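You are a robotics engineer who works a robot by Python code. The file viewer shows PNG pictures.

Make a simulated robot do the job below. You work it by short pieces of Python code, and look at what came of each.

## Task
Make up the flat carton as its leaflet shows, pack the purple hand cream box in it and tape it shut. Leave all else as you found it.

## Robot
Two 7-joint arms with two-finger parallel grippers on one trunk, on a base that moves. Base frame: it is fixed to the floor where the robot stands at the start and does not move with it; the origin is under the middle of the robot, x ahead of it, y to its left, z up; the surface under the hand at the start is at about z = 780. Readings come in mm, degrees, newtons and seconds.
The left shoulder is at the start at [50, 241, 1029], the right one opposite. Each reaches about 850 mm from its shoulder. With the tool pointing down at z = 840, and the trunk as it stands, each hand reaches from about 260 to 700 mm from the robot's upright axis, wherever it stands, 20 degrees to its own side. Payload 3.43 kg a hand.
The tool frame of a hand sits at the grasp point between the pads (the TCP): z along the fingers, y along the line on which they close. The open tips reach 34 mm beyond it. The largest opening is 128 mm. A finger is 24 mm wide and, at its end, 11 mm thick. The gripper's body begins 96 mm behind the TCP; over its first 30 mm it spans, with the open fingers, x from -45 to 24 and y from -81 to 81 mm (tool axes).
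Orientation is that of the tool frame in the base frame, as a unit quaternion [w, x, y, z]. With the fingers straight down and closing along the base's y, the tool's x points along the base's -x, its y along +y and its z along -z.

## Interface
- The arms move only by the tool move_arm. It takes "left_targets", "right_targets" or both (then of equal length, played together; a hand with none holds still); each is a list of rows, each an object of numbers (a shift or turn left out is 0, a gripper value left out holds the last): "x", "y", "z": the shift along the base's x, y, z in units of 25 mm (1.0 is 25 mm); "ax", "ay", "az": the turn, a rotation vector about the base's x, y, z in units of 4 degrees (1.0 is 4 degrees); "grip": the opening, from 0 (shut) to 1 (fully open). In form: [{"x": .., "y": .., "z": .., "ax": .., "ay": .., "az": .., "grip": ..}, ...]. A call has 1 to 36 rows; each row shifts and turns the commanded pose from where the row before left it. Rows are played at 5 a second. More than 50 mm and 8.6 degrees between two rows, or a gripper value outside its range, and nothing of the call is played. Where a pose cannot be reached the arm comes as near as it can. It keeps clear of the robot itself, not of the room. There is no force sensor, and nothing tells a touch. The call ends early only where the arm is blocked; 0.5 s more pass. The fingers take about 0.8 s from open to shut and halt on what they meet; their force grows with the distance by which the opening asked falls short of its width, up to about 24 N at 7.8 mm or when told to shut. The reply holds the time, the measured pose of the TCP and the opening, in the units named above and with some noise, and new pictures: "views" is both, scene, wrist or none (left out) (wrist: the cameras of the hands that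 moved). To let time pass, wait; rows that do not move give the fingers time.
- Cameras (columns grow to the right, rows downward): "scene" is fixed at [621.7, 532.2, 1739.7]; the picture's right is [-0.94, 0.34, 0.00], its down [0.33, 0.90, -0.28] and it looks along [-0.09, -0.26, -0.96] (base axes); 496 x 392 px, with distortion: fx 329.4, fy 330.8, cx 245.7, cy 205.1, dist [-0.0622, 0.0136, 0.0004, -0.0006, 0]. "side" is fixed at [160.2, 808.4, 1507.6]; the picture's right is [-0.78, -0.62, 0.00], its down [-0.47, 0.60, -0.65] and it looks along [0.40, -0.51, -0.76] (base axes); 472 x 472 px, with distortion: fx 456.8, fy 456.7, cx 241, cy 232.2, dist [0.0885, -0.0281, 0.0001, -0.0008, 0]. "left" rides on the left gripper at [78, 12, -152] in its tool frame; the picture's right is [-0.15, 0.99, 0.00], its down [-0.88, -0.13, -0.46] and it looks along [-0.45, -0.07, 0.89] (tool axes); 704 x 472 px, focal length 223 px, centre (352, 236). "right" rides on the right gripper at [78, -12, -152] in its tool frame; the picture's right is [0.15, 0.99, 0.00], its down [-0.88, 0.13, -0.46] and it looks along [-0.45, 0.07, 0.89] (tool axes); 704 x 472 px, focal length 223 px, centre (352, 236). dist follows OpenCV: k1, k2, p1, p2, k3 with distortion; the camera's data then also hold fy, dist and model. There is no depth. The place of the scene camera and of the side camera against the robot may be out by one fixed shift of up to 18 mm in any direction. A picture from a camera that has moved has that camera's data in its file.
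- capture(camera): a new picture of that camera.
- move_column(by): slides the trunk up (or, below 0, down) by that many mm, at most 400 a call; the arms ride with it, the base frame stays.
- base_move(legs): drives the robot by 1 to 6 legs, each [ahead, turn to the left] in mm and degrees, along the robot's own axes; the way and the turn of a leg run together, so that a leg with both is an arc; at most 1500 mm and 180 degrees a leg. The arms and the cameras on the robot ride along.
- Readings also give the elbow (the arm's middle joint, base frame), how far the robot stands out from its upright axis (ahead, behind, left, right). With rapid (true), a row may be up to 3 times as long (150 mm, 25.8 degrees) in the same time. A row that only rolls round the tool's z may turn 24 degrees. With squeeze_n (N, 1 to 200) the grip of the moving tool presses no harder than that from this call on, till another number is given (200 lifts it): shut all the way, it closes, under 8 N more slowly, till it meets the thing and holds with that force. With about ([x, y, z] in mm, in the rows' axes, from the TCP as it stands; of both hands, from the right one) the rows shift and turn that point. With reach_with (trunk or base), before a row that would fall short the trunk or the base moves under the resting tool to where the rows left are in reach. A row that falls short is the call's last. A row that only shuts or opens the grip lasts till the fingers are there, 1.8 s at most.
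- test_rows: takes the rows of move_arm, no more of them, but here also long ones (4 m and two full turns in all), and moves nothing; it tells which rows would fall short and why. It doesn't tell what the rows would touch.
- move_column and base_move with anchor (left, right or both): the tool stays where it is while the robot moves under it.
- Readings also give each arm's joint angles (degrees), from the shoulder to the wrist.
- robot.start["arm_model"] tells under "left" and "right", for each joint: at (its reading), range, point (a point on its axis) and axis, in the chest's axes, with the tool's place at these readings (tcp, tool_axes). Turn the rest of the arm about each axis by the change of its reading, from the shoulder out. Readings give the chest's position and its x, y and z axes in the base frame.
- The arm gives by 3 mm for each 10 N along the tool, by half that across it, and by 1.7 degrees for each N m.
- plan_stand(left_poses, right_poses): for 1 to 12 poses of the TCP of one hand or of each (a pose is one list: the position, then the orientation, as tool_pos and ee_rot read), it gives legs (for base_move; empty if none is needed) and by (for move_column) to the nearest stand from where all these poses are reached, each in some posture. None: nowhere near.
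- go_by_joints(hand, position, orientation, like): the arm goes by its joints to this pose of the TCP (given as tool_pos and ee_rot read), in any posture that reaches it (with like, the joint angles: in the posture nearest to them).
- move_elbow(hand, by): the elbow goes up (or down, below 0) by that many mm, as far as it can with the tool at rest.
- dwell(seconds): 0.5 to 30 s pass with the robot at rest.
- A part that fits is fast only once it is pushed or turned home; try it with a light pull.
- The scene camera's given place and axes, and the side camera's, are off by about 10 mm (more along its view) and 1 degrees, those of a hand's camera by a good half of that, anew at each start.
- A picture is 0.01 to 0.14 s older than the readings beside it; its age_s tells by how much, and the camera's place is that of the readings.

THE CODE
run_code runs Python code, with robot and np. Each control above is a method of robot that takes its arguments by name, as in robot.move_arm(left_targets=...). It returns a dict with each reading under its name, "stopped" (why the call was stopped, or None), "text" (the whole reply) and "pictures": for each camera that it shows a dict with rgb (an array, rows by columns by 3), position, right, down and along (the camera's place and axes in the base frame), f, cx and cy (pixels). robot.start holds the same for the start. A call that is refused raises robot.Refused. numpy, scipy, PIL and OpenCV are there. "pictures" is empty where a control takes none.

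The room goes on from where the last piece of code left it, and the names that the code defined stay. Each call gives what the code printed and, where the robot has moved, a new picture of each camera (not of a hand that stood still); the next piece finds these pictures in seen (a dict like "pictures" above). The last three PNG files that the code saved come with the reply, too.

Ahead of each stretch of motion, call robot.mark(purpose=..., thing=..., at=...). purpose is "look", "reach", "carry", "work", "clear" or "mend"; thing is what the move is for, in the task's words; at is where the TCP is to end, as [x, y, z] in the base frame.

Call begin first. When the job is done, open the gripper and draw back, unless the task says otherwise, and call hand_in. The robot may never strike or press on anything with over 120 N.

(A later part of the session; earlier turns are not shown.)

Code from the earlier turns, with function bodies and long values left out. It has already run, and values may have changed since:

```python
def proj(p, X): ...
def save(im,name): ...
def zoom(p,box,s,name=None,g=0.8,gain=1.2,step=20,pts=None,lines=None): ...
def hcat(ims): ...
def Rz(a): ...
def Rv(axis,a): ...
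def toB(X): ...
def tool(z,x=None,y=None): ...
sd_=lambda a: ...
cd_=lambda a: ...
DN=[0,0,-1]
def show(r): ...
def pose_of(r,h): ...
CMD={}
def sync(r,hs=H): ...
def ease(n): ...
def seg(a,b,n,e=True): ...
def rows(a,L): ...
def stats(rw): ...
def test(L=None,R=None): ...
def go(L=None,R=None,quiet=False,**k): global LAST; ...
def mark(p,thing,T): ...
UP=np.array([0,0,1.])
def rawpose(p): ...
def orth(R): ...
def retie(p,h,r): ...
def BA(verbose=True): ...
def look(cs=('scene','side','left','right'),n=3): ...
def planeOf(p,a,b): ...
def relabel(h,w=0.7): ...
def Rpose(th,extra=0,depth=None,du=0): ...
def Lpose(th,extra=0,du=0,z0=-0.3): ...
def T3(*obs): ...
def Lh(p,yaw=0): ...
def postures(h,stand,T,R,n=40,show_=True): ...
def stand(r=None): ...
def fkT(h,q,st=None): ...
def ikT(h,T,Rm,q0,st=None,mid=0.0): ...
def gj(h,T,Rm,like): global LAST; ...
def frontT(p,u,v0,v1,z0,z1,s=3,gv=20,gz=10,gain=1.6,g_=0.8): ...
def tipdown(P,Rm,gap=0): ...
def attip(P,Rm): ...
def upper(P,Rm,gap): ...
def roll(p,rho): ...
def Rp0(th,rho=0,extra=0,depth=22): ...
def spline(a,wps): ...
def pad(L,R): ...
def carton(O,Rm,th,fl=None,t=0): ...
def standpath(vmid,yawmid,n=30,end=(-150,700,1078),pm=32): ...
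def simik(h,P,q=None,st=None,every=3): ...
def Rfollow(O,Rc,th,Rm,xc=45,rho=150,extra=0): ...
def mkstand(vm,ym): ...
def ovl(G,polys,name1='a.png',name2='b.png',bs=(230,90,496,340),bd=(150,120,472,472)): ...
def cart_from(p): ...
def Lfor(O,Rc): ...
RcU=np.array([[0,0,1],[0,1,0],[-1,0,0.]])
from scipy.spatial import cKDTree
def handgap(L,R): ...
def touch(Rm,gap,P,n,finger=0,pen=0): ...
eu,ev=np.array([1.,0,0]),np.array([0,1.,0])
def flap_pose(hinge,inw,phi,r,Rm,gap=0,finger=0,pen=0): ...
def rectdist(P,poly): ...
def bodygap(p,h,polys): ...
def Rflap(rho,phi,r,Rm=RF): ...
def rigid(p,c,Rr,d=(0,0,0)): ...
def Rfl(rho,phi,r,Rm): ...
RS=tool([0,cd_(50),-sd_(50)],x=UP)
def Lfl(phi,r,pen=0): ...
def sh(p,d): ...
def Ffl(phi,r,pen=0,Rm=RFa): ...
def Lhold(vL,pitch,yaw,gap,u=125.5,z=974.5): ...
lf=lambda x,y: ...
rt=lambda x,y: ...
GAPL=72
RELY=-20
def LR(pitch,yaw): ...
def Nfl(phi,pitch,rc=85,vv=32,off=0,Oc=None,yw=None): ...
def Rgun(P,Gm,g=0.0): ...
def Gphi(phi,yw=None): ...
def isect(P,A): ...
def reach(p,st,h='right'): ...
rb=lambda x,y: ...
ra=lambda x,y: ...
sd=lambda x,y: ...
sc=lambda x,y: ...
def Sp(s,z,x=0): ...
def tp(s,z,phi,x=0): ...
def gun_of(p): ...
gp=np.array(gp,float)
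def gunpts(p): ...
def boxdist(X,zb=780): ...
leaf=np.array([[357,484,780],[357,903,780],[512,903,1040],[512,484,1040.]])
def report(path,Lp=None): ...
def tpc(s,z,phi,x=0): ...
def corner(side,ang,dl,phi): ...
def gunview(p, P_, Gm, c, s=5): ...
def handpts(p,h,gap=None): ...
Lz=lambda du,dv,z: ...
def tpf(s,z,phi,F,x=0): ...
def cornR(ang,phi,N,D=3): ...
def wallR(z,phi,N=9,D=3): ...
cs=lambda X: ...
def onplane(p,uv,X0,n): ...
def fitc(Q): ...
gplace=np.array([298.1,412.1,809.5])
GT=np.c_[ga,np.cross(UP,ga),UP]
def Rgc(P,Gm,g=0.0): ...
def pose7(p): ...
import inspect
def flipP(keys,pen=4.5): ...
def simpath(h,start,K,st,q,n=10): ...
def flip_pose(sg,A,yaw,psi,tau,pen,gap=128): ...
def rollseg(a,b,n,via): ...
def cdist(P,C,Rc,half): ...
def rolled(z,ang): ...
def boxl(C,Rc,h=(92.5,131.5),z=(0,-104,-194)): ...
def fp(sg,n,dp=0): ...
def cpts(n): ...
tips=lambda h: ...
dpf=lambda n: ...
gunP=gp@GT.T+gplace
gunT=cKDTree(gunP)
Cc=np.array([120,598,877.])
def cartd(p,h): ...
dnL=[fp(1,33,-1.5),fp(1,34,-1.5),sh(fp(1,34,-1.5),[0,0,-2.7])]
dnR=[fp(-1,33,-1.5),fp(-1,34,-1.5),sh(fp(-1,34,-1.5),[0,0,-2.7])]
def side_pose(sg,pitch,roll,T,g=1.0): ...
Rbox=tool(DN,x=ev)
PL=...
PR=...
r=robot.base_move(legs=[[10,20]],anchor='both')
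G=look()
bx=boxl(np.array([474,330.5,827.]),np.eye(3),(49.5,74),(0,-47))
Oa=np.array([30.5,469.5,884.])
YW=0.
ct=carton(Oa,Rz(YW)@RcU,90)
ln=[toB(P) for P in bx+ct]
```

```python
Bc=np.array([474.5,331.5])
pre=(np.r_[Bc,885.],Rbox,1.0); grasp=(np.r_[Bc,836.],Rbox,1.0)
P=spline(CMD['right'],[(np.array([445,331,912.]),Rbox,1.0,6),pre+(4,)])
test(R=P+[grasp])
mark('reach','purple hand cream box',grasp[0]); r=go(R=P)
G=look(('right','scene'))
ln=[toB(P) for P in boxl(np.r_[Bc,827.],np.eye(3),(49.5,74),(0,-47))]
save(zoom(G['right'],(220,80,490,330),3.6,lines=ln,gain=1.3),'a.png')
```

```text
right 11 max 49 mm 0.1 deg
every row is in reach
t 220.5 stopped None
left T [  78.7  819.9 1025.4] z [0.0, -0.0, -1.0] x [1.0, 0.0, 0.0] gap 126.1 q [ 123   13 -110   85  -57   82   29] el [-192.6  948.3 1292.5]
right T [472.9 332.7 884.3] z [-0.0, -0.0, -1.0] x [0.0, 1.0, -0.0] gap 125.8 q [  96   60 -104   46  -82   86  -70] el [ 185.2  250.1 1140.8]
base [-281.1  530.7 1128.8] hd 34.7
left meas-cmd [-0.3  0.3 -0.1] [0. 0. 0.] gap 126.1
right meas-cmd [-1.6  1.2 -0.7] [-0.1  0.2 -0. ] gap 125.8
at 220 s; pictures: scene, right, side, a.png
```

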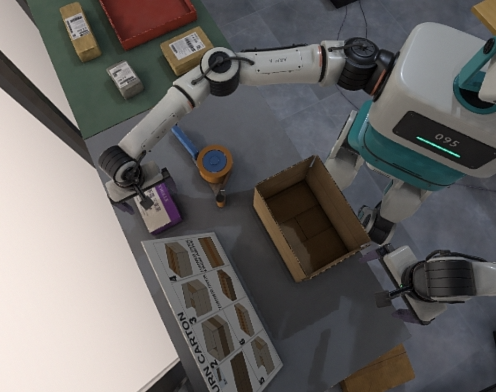

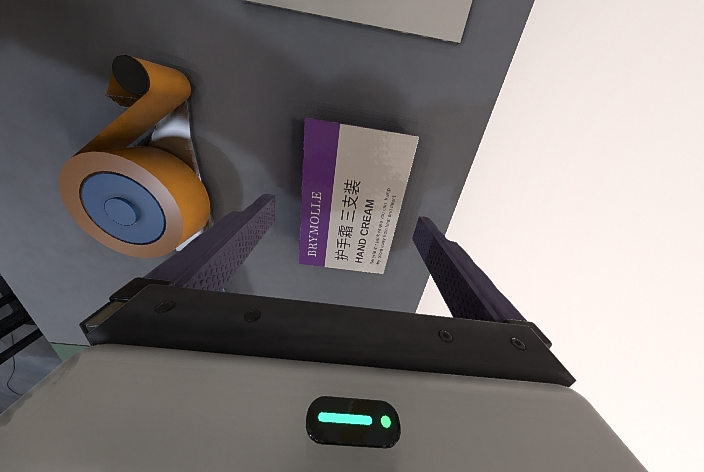

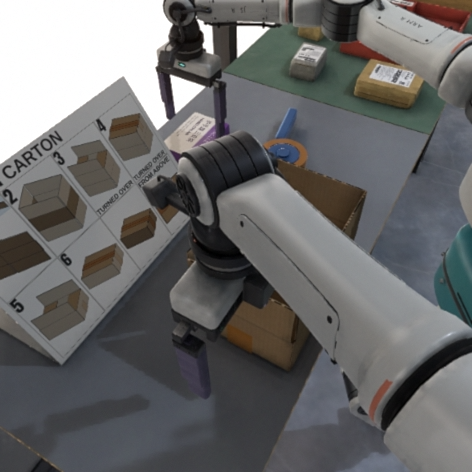

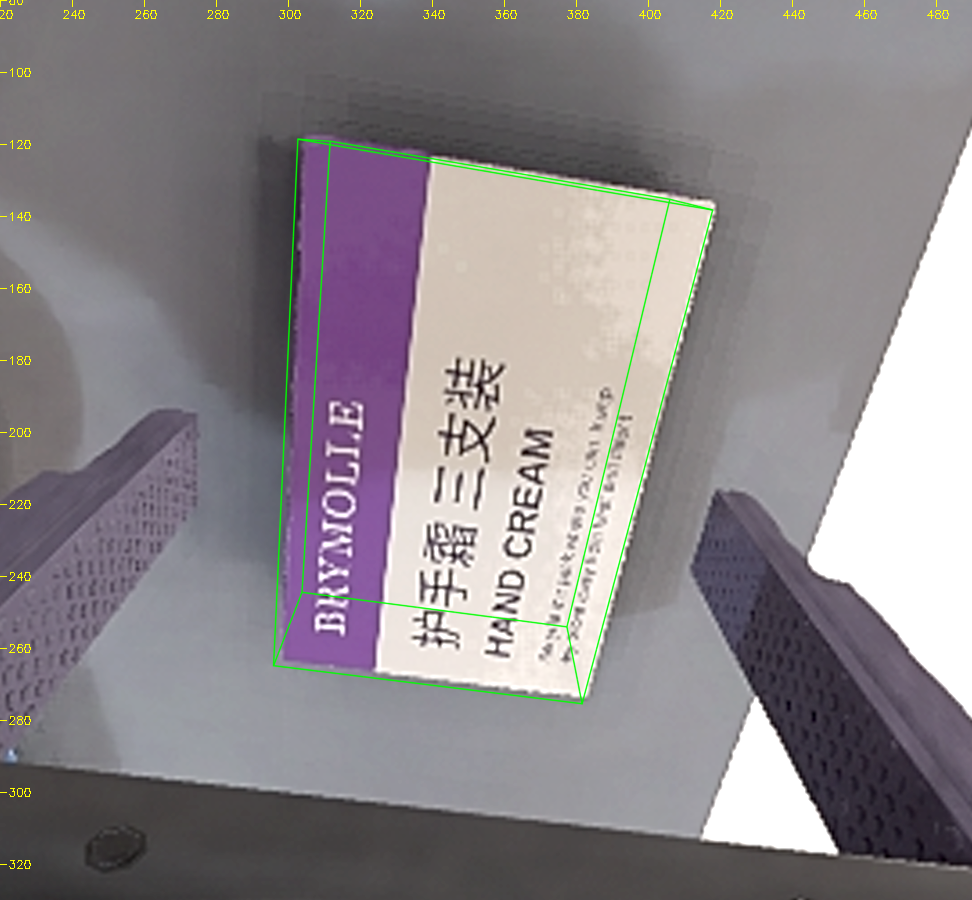

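```python
grasp=(np.array([476.5,332,836.5]),Rbox,1.0); gB=90/128
r=go(R=seg(CMD['right'],grasp,5)+[(grasp[0],Rbox,gB)],quiet=True)
Tgrip=pose_of(r,'right')[0]; print(Tgrip)
if 94<r['right_finger_gap']<102:
    over=(np.array([122,590,1052.]),Rbox,gB)
    P=spline(CMD['right'],[(np.array([470,333,885.]),Rbox,gB,4),(np.array([385,385,1010.]),Rbox,gB,6),(np.array([240,500,1056.]),Rbox,gB,6),over+(6,)])
    print(handgap(None,P))
    if test(R=P):
        mark('carry','purple hand cream box',[122,590,843]); r=go(R=P)
```

```text
left meas-cmd [-0.1  0.4 -0.1] [0. 0. 0.] gap 126.1
right meas-cmd [-0.6 -1.2 -1.7] [-0.   0.4 -0. ] gap 98.4
[475.9 330.8 834.8]
[463 459 454 448 439 424 406 386 367 347 324 297 267 234 202 174 147 119  94  73  60  53]
right 22 max 35 mm 0.0 deg
every row is in reach
t 227.6 stopped None
left T [  79.  820. 1026.] z [0.0, -0.0, -1.0] x [1.0, 0.0, 0.0] gap 126.1 q [ 123   13 -110   85  -57   82   29] el [-190.8  950.9 1290.6]
right T [ 120.3  590.7 1052.3] z [-0.0, -0.0, -1.0] x [0.0, 1.0, -0.0] gap 98.2 q [122  47 -96 116 -63  96  15] el [ 178.3  298.8 1244.9]
base [-281.1  530.7 1129.1] hd 34.7
left meas-cmd [0.1 0.4 0.5] [0. 0. 0.] gap 126.1
right meas-cmd [-1.7  0.7  0.3] [-0.1  0.2 -0. ] gap 98.2
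at 228 s; pictures: scene, right, side
```

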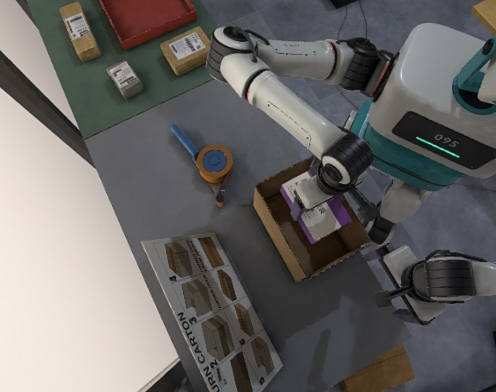

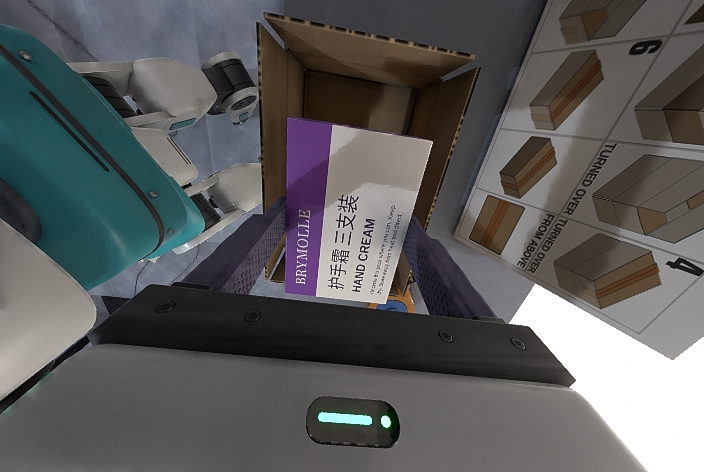

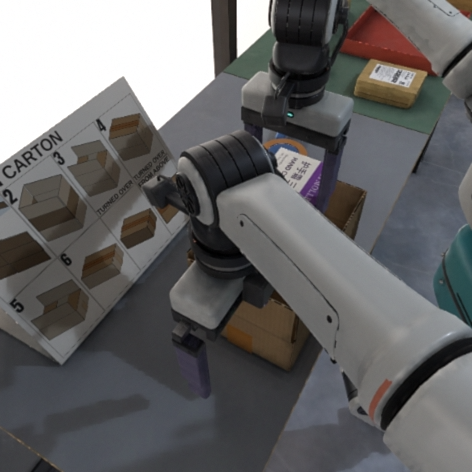

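```python
G=look(('right','scene','left'))
ct=carton(Oa,Rz(YW)@RcU,90)
ln=[toB(P) for P in ct]
save(zoom(G['right'],(230,0,500,310),3.6,lines=ln,gain=1.7,step=10),'a.png')
```

```text
at 228 s; pictures: a.png
```

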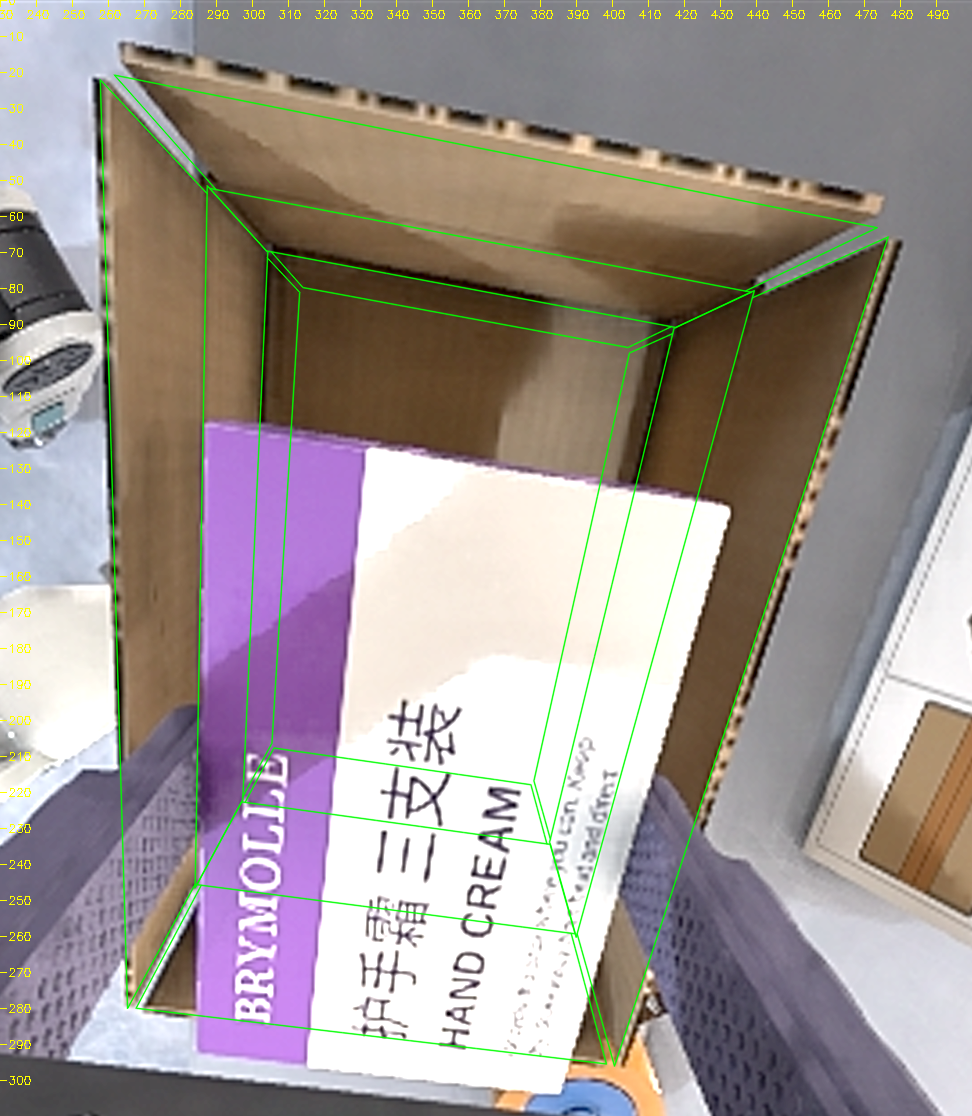

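```python
low=(np.array([122.2,592,843.]),Rbox,gB)
P=seg(CMD['right'],low,14)
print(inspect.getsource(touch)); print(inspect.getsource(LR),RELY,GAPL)
if test(R=P):
    r=go(R=P)
G=look(('right','left'))
T_,R_=pose_of(r,'right')
ln=[toB(P) for P in ct+boxl(T_+[-0.9,2.5,-7.8],np.eye(3),(49.5,74),(0,-47))]
save(hcat([zoom(G['right'],(200,0,520,310),3,lines=ln,gain=1.9),zoom(G['left'],(420,0,704,260),3,lines=ln,gain=2.3)]),'a.png')
```

```text
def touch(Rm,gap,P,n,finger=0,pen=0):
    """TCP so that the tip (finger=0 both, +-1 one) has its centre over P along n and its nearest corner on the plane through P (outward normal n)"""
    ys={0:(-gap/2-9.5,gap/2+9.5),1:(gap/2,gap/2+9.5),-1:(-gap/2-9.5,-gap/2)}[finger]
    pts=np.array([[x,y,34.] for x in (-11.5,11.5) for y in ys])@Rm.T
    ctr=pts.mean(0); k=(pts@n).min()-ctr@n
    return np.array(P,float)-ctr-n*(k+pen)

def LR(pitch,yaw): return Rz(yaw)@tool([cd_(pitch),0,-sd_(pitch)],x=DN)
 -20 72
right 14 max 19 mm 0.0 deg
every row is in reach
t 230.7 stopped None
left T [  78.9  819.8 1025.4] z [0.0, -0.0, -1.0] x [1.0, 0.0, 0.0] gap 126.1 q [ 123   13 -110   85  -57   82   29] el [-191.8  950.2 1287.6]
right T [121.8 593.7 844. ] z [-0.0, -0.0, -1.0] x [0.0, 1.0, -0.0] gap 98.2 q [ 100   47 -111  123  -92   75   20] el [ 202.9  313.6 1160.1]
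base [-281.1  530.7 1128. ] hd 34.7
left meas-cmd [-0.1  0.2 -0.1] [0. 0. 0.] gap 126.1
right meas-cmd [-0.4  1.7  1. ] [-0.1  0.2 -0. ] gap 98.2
at 231 s; pictures: scene, right, side, a.png
```

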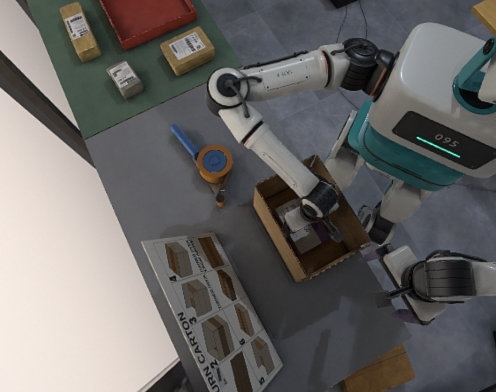

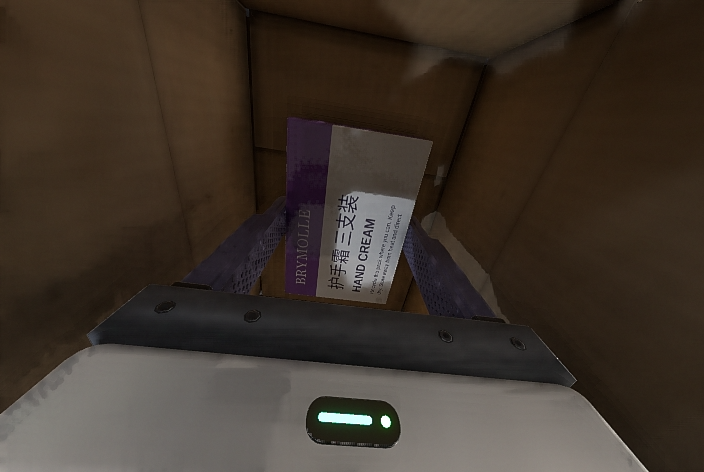

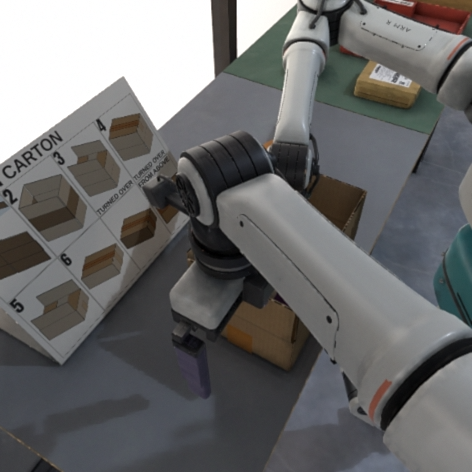

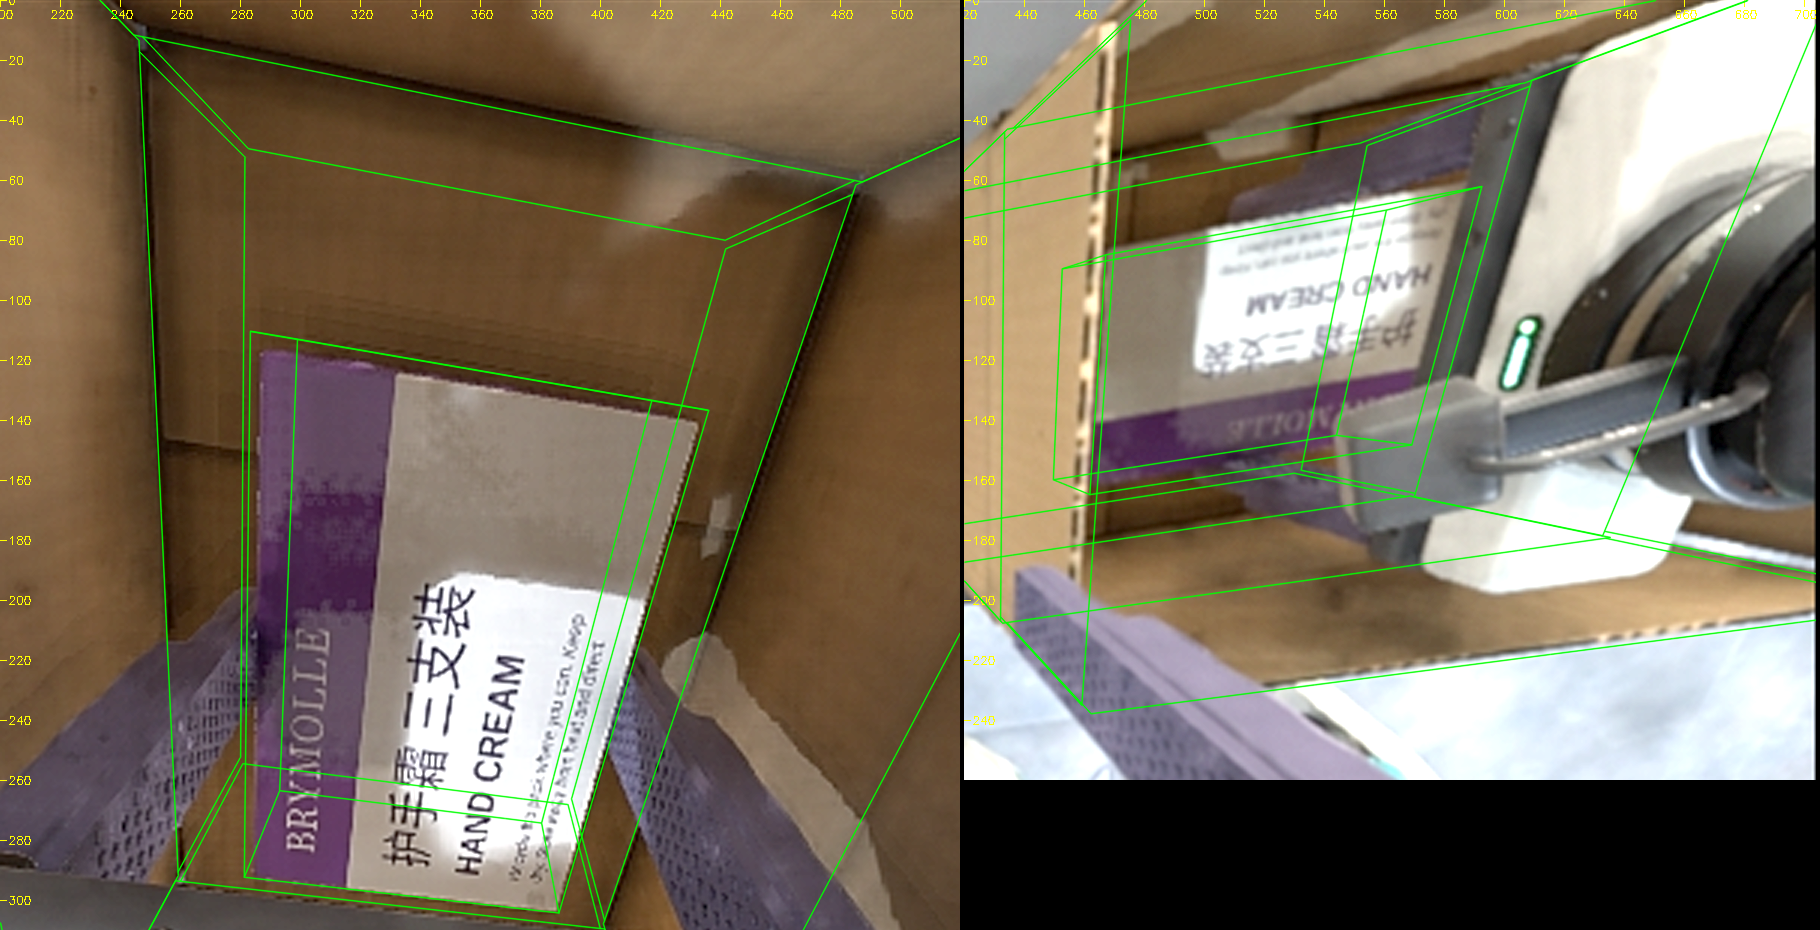

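```python
p=G['right']
for z in (836,832,828,824):
    X=np.array([onplane(p,uv,[0,0,z],UP) for uv in ((287,117),(432.5,141),(386,303.5),(284.5,292))])
    print(z,np.round(np.linalg.norm(X-np.roll(X,-1,0),axis=1),1),X.mean(0))
save(zoom(G['right'],(240,100,460,315),4.5,gain=2.0,step=10),'a.png')
```

```text
836 [ 95.3 144.5  95.8 144.1] [121.8 594.9 836. ]
832 [ 97.7 148.1  98.2 147.7] [122. 593. 832.]
828 [100.1 151.7 100.6 151.3] [122.2 591.1 828. ]
824 [102.5 155.3 103.1 154.9] [122.4 589.2 824. ]
at 231 s; pictures: a.png
```

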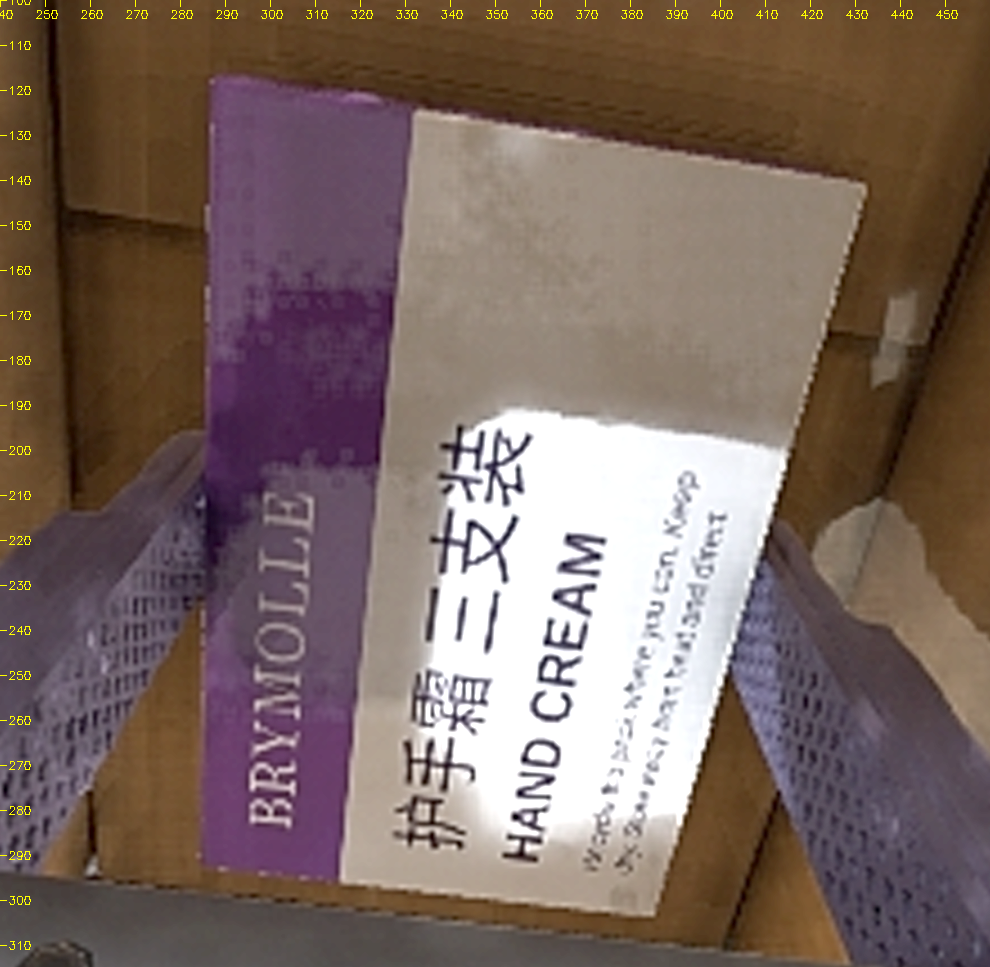

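```python
a=sh(CMD['right'],[-0.6,0,-3.0]); b=(a[0],Rbox,111/128)
Oa=np.array([31.,469.5,884.]); RHO=125
Rp=lambda pitch:tool([0,cd_(pitch),-sd_(pitch)],x=[0,sd_(pitch),cd_(pitch)])
pre=Rfl(RHO,-14,68,RS); print(pre[0])
P=spline(b,[(np.array([121.5,592,905.]),Rbox,b[2],4),(np.array([122,588,1005.]),Rbox,b[2],4),(np.array([135,510,1040.]),Rp(75),0.55,5),(np.array([152,425,1015.]),Rp(57),0.12,5),pre+(4,)])
def flapd(p,h,fl={},only=None):
    X=handpts(p,h)[0]; return min(rectdist(X,q).min() for q in carton(Oa,Rz(YW)@RcU,90,fl))
print([int(flapd(p,'right')) for p in P]); print(handgap(None,P)); simik('right',P)
if test(R=[a,b]+P):
    r=go(R=[a],quiet=True); mark('clear','purple hand cream box',P[7][0]); r=go(R=[b],quiet=True)
    mark('reach','short flaps',pre[0]); r=go(R=P)
```

```text
[156.  418.3 970.8]
[7, 7, 10, 12, 13, 15, 21, 22, 24, 29, 35, 39, 42, 37, 27, 27, 29, 27, 22, 18, 19, 20]
[ 43  42  40  39  38  38  40  48  58  78 108 140 170 199 232 264 283 291 295 299 302 304]
[122. 592. 885.] [ 105   48 -108  124  -86   79   19] 0.0
[122. 591. 959.] [ 113   49 -102  123  -75   86   17] 0.0
[ 123.  581. 1016.] [119  51 -98 121 -67  92  15] 0.0
[ 132.  528. 1038.] [122  70 -94 129 -66  92   7] 0.0
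[ 142.  470. 1035.] [123  93 -92 134 -65  90  -8] 0.0
[ 152.  425. 1015.] [122 112 -94 134 -64  87 -26] 0.0
[155. 419. 979.] [ 121  120 -102  134  -66   80  -37] 0.0
right 24 max 30 mm 4.0 deg
every row is in reach
left meas-cmd [-0.4  0.2  0.1] [0. 0. 0.] gap 126.1
right meas-cmd [0.2 1.8 3.9] [-0.1  0.2 -0. ] gap 98.2
left meas-cmd [-0.3  0.4 -0.1] [0. 0. 0.] gap 126.1
right meas-cmd [0.6 1.1 1.1] [-0.2  0.4 -0. ] gap 111.3
t 236.8 stopped None
left T [  78.7  819.9 1025.2] z [0.0, -0.0, -1.0] x [1.0, 0.0, 0.0] gap 126.1 q [ 123   13 -110   85  -57   82   29] el [-193.4  948.9 1290.9]
right T [156.3 418.2 971.4] z [0.0, 0.64, -0.77] x [0.0, 0.77, 0.64] gap 0.2 q [ 121  122 -105  134  -68   79  -39] el [ -44.6   68.  1048.5]
base [-281.1  530.7 1131.2] hd 34.7
left meas-cmd [-0.3  0.3 -0.3] [0. 0. 0.] gap 126.1
right meas-cmd [ 0.3 -0.   0.6] [-0.1  0.1 -0.1] gap 0.2
at 237 s; pictures: scene, right, side
```

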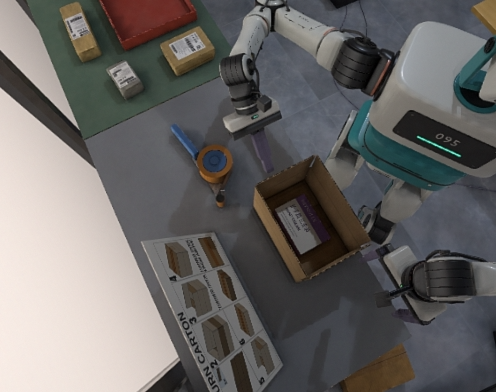

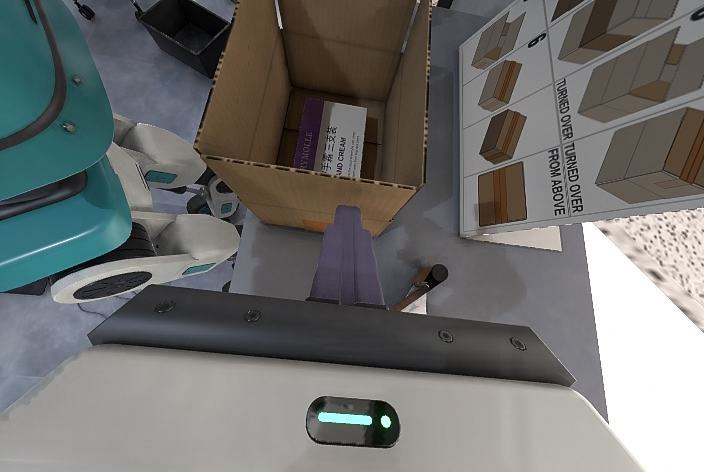

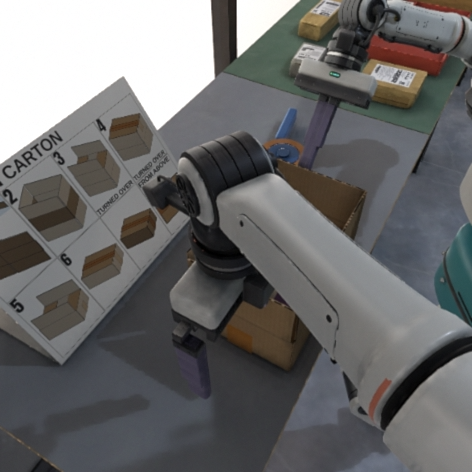

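```python
G=look(('right','left','scene'))
ct=[q for i,q in enumerate(carton(Oa,Rz(YW)@RcU,90)) if i%3!=2]
ln=[toB(P) for P in ct]
save(hcat([zoom(G['right'],(180,0,460,250),3.4,lines=ln,gain=1.5),zoom(G['left'],(400,0,704,250),3.2,lines=ln,gain=2.0)]),'a.png')
RL2=tool(DN,x=eu); hL=np.array([77.,726.5,882.])
def Lfl(phi,r,pen=0): return flap_pose(hL,-ev,phi,r,RL2,128,-1,pen)
PR=[Rfl(RHO,f,np.interp(f,[0,92],[68,60]),RS) for f in np.r_[-14+106*ease(14)]]
Lpre=Lfl(-12,70); print(Lpre[0])
PL=spline(CMD['left'],[(np.array([77.5,730,1027.]),RL2,1.0,6),(np.array([77,690,1018.]),RL2,1.0,3),Lpre+(4,)])
print([int(flapd(p,'left')) for p in PL])
PL2=[Lfl(f,np.interp(f,[0,92],[70,60])) for f in -12+106*ease(14)]
print(PL2[-1][0],handgap(PL+PL2,PR))
test(L=PL+PL2,R=PR)
```

```text
[ 77.  679.8 982.9]
[22, 21, 23, 35, 39, 39, 38, 36, 30, 24, 20, 18, 17]
[ 77.  597.7 915.1] [289 268 243 216 190 167 146 128 118 112 107 102 100  99  94  87  78  68  58  50  45  38  35  36  39  44  45]
left 27 max 17 mm 0.1 deg
right 27 max 12 mm 0.0 deg
every row is in reach
at 237 s; pictures: scene, side, a.png
```

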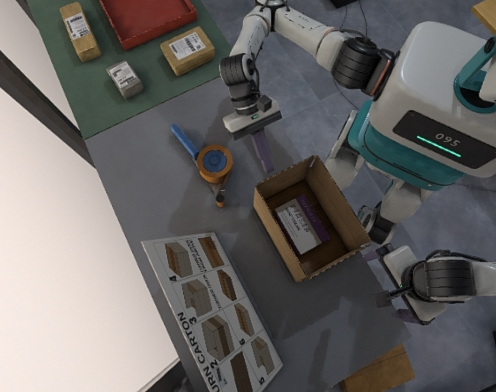

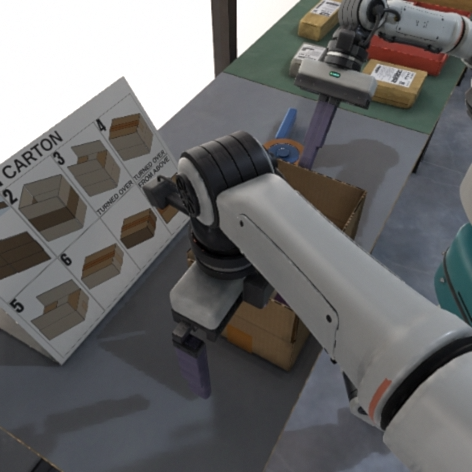

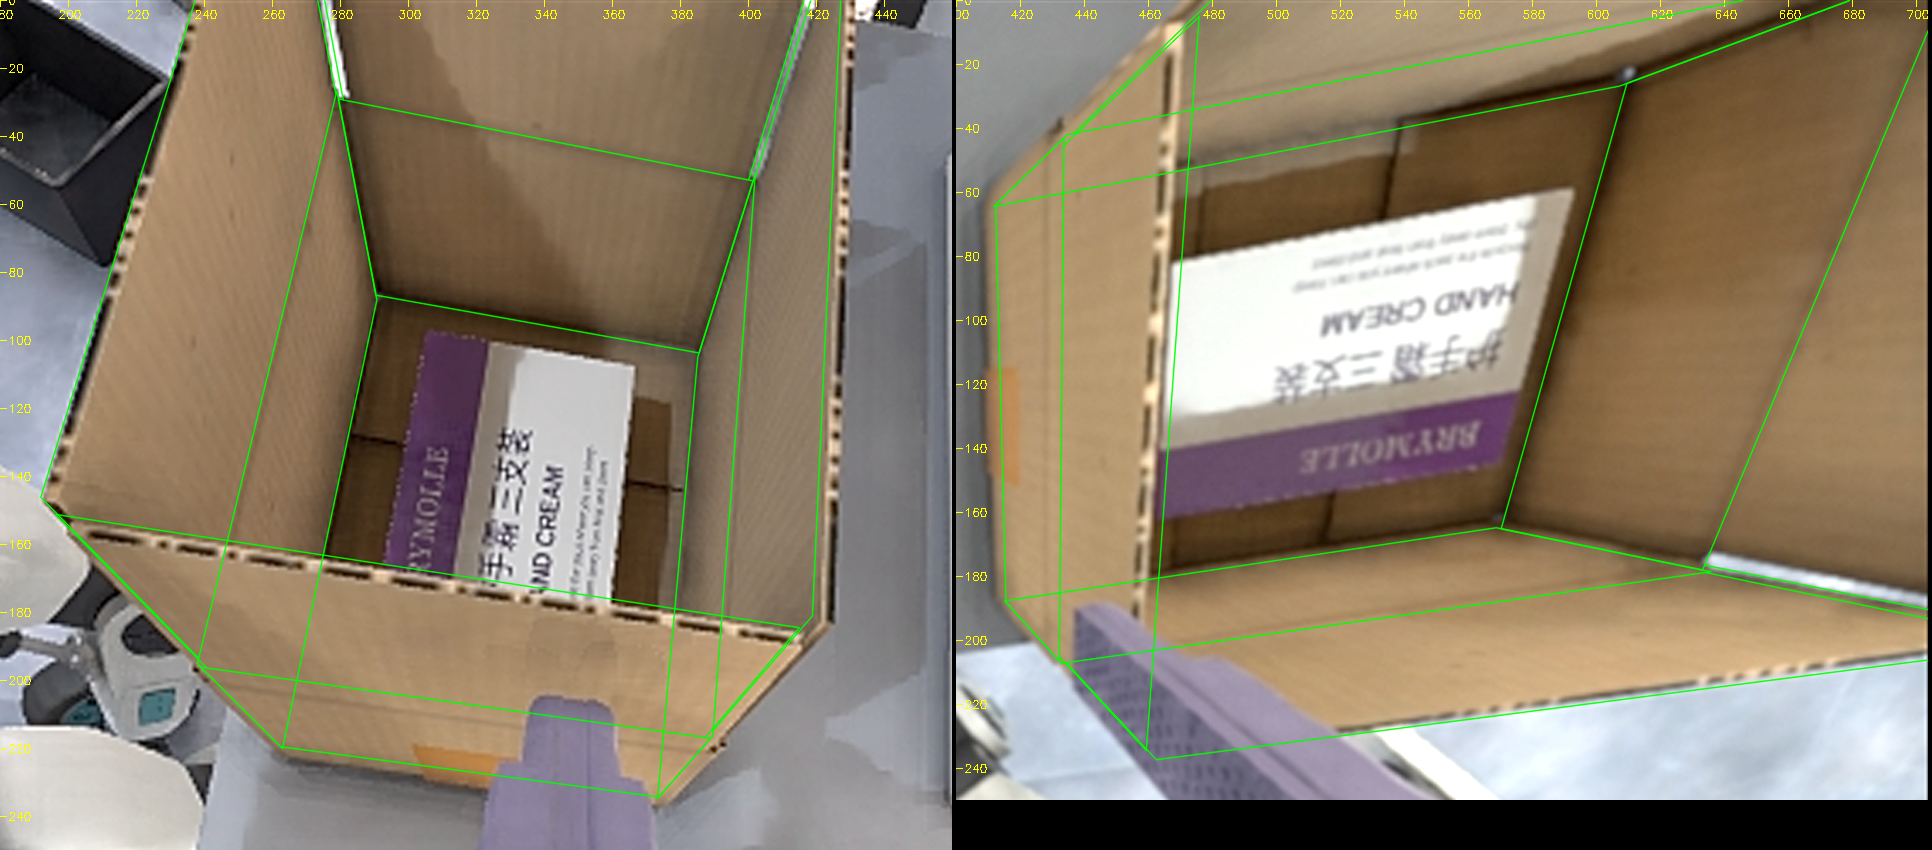

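```python
k=7
print(np.round(-14+106*ease(14)))
mark('work','short flaps',PR[-1][0])
r=go(L=PL,R=[CMD['right']]*(len(PL)-k)+PR[:k])
G=look(('right','left','scene'))
def cto(fl): return [q for i,q in enumerate(carton(Oa,Rz(YW)@RcU,90,fl)) if i%3!=2]
ln=[toB(P) for P in cto({'R0':39})]
save(hcat([zoom(G['right'],(150,0,480,300),2.8,lines=ln,gain=1.5),zoom(G['left'],(200,0,704,330),1.9,lines=ln,gain=2.0)]),'a.png')
```

```text
[-9. -3.  4. 12. 20. 30. 39. 48. 58. 66. 74. 81. 87. 92.]
t 239.7 stopped None
left T [ 76.1 679.8 998.4] z [0.01, 0.07, -1.0] x [1.0, 0.0, 0.01] gap 126.5 q [ 124   -6 -107   86  -56   78   47] el [-137.8  869.4 1295.7]
right T [152.5 483.5 964.3] z [0.0, 0.64, -0.76] x [0.0, 0.76, 0.64] gap 0.2 q [ 120  110 -111  138  -73   66  -28] el [   8.3   76.9 1081.4]
base [-281.2  530.7 1129.3] hd 34.7
left meas-cmd [-0.9 -0.  15.5] [ 3.7 -0.6  0.2] gap 126.5
right meas-cmd [-3.5 -0.8  2.8] [ 0.2 -0.  -0.2] gap 0.2
at 240 s; pictures: scene, right, left, side, a.png
```

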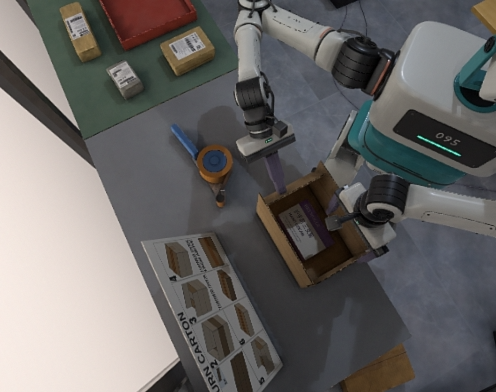

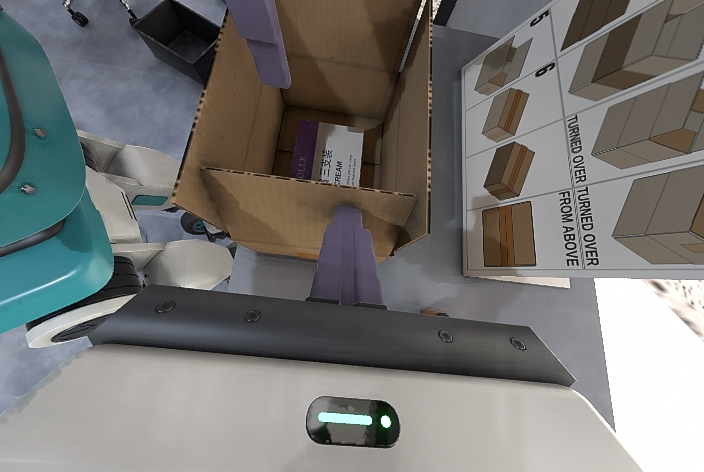

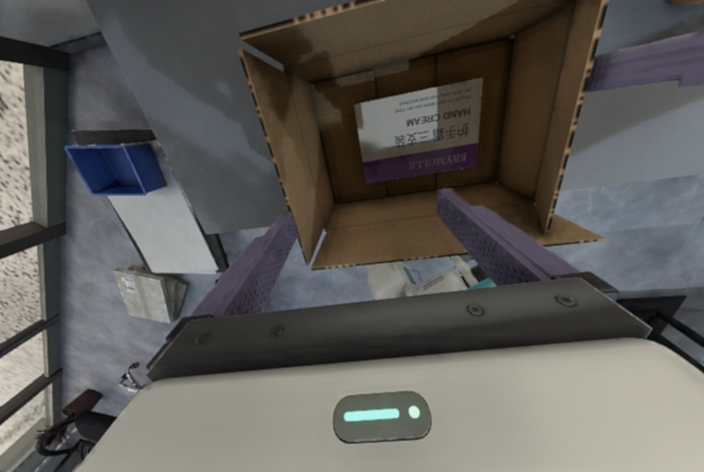

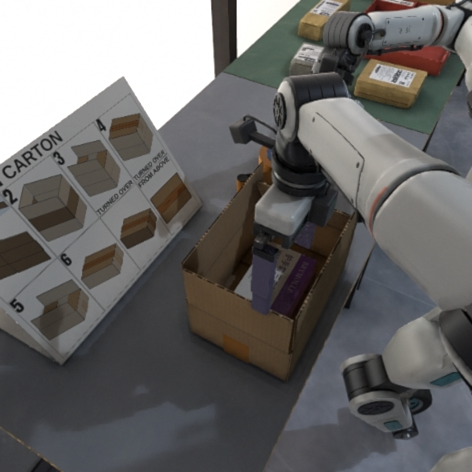

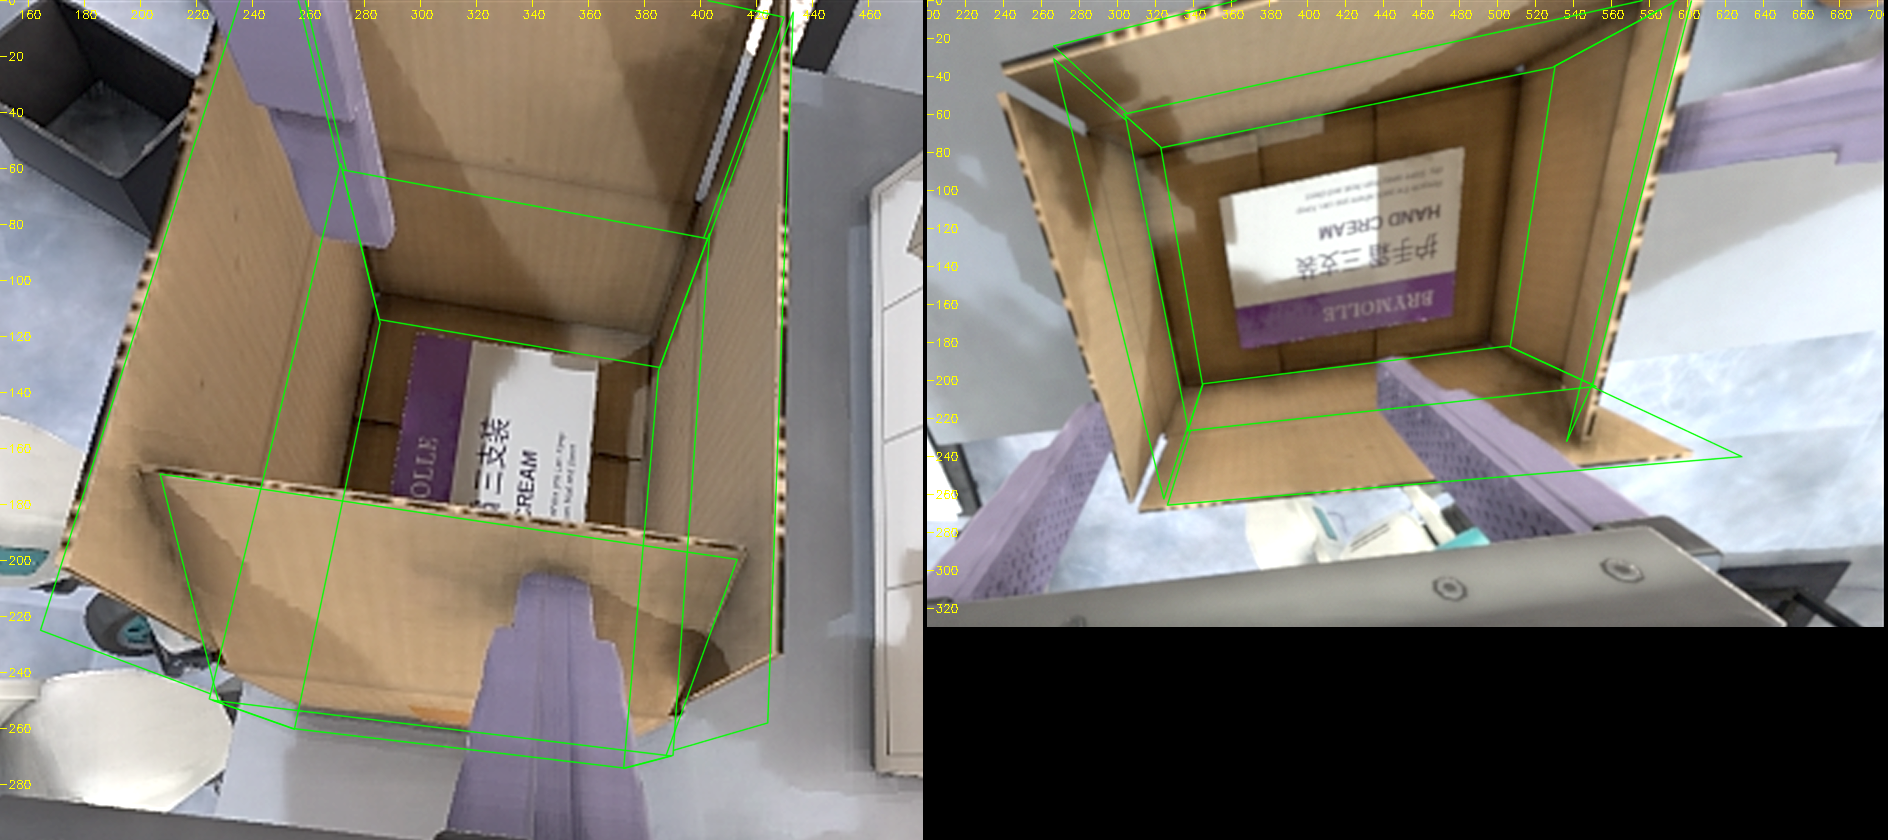

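```python
pL,pR=G['left'],G['right']
save(hcat([zoom(pL,(220,0,400,290),3.4,gain=2.2,step=10),zoom(pL,(470,0,620,290),3.4,gain=2.2,step=10)]),'a.png')
save(zoom(pR,(160,0,450,290),3.4,gain=1.7,step=10),'b.png')
```

```text
at 240 s; pictures: a.png, b.png
```

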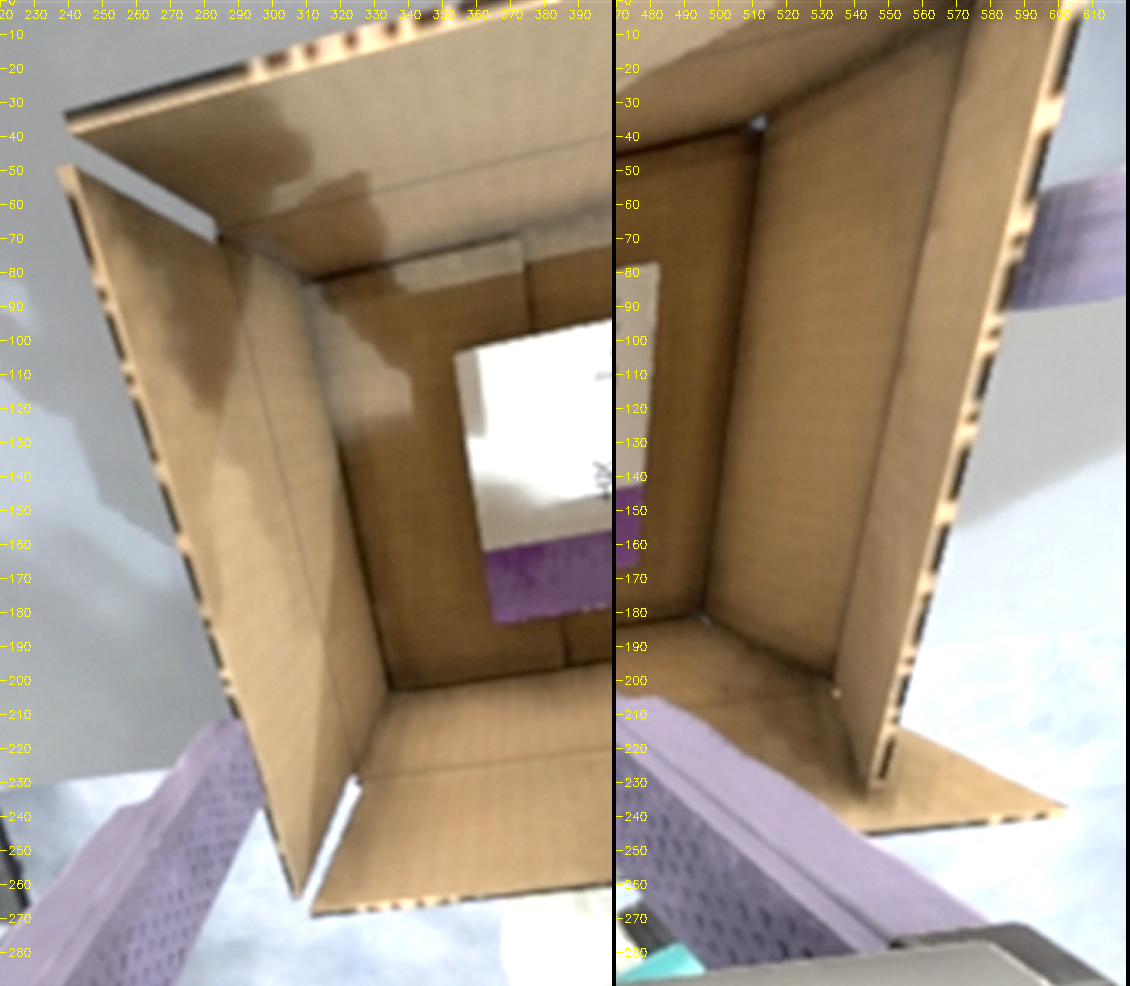

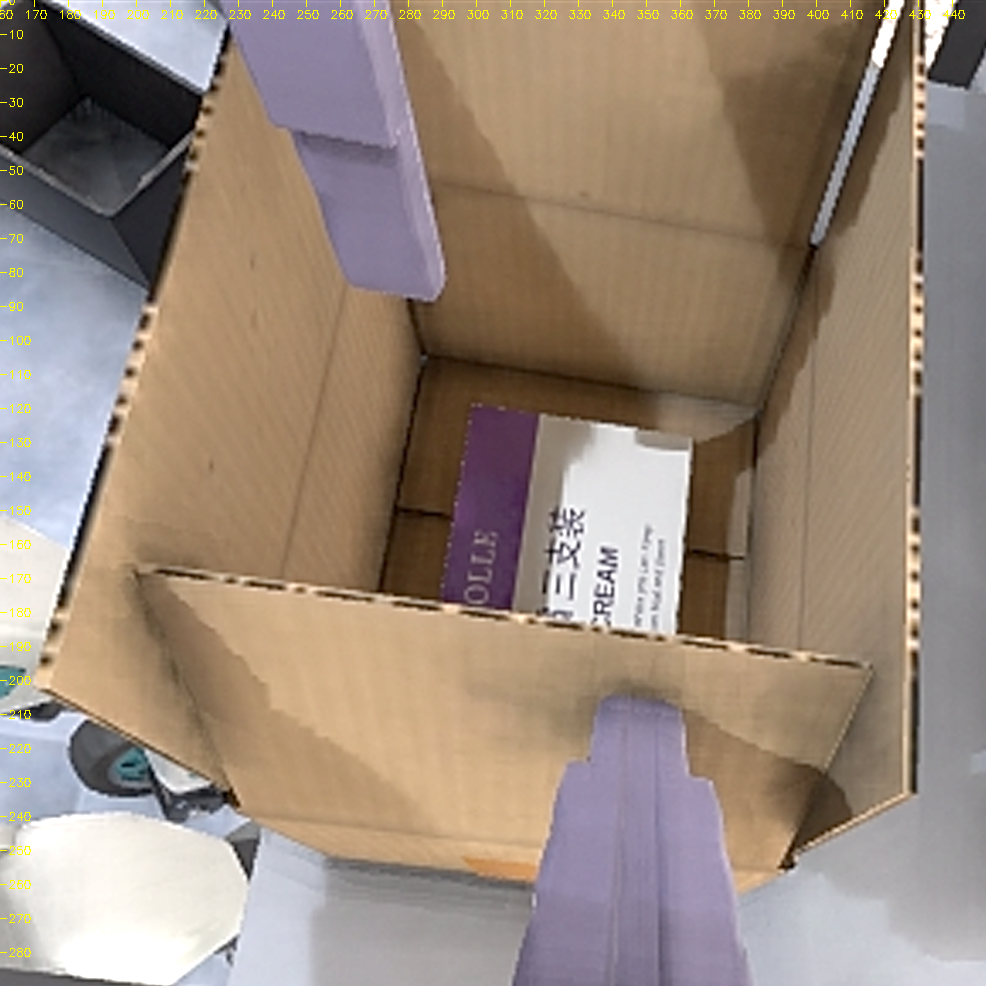

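```python
from scipy.optimize import least_squares
def fitc(obs,x0=None):
    def res(x):
        out=[]
        for p,uv,X in obs:
            W=np.array([x[0],x[1],884.])+Rz(x[2])@np.array(X,float); out+=list(np.ravel(proj(p,toB(W)[None]))-uv)
        return np.array(out)
    s=least_squares(res,x0 or [Oa[0],Oa[1],YW]); print(np.round(s.x,1),np.round(s.fun,1)); return s.x
obsL=[(pL,(311,82),(179,257,-98)),(pL,(334,203),(0,257,-98)),(pL,(512,37),(179,0,-98)),(pL,(496,181),(0,0,-98)),(pL,(284,70),(179,257,-2)),(pL,(325,229),(0,257,-2)),(pL,(535,202),(0,0,-2))]
obsR=[(pR,(285,105),(0,257,-98)),(pR,(382,121),(179,257,-98)),(pR,(399,72),(179,257,-2)),(pR,(226,234),(0,0,0)),(pR,(392,253),(179,0,0))]
fitc(obsL); fitc(obsR); x=fitc(obsL+obsR)
print(T3((pL,(547,232)),(pR,(201,168))))
print(onplane(pL,(307,264),[0,0,971],UP),onplane(pL,(239,50),[0,0,971],UP))
```

```text
[ 33.2 486.5   1.2] [-2.2  0.6  1.5  2.1  0.  -1.  -0.8  1.4  0.8 -1.7  0.3  0.1  0.2  0.5]
[ 29.9 485.9   1. ] [-1.4  0.5  1.1  0.3  0.6  0.3  1.2  0.3 -1.6 -0.9]
[ 31.8 486.3   1. ] [-1.7  1.3  1.6  2.6  0.3  0.3 -0.8  2.2  1.6 -0.7  0.6  0.7  0.1  1.6 -0.2  0.6  2.2  0.3  2.   0.4  3.1  0.2  0.1 -0.9]
(array([ 35.1, 522.4, 958.9]), [[0.3, 1.6], [2.2, 0.7]])
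[ 32.8 744.3 971. ] [202.  747.8 971. ]
at 240 s; pictures: none, as the robot has not moved
```

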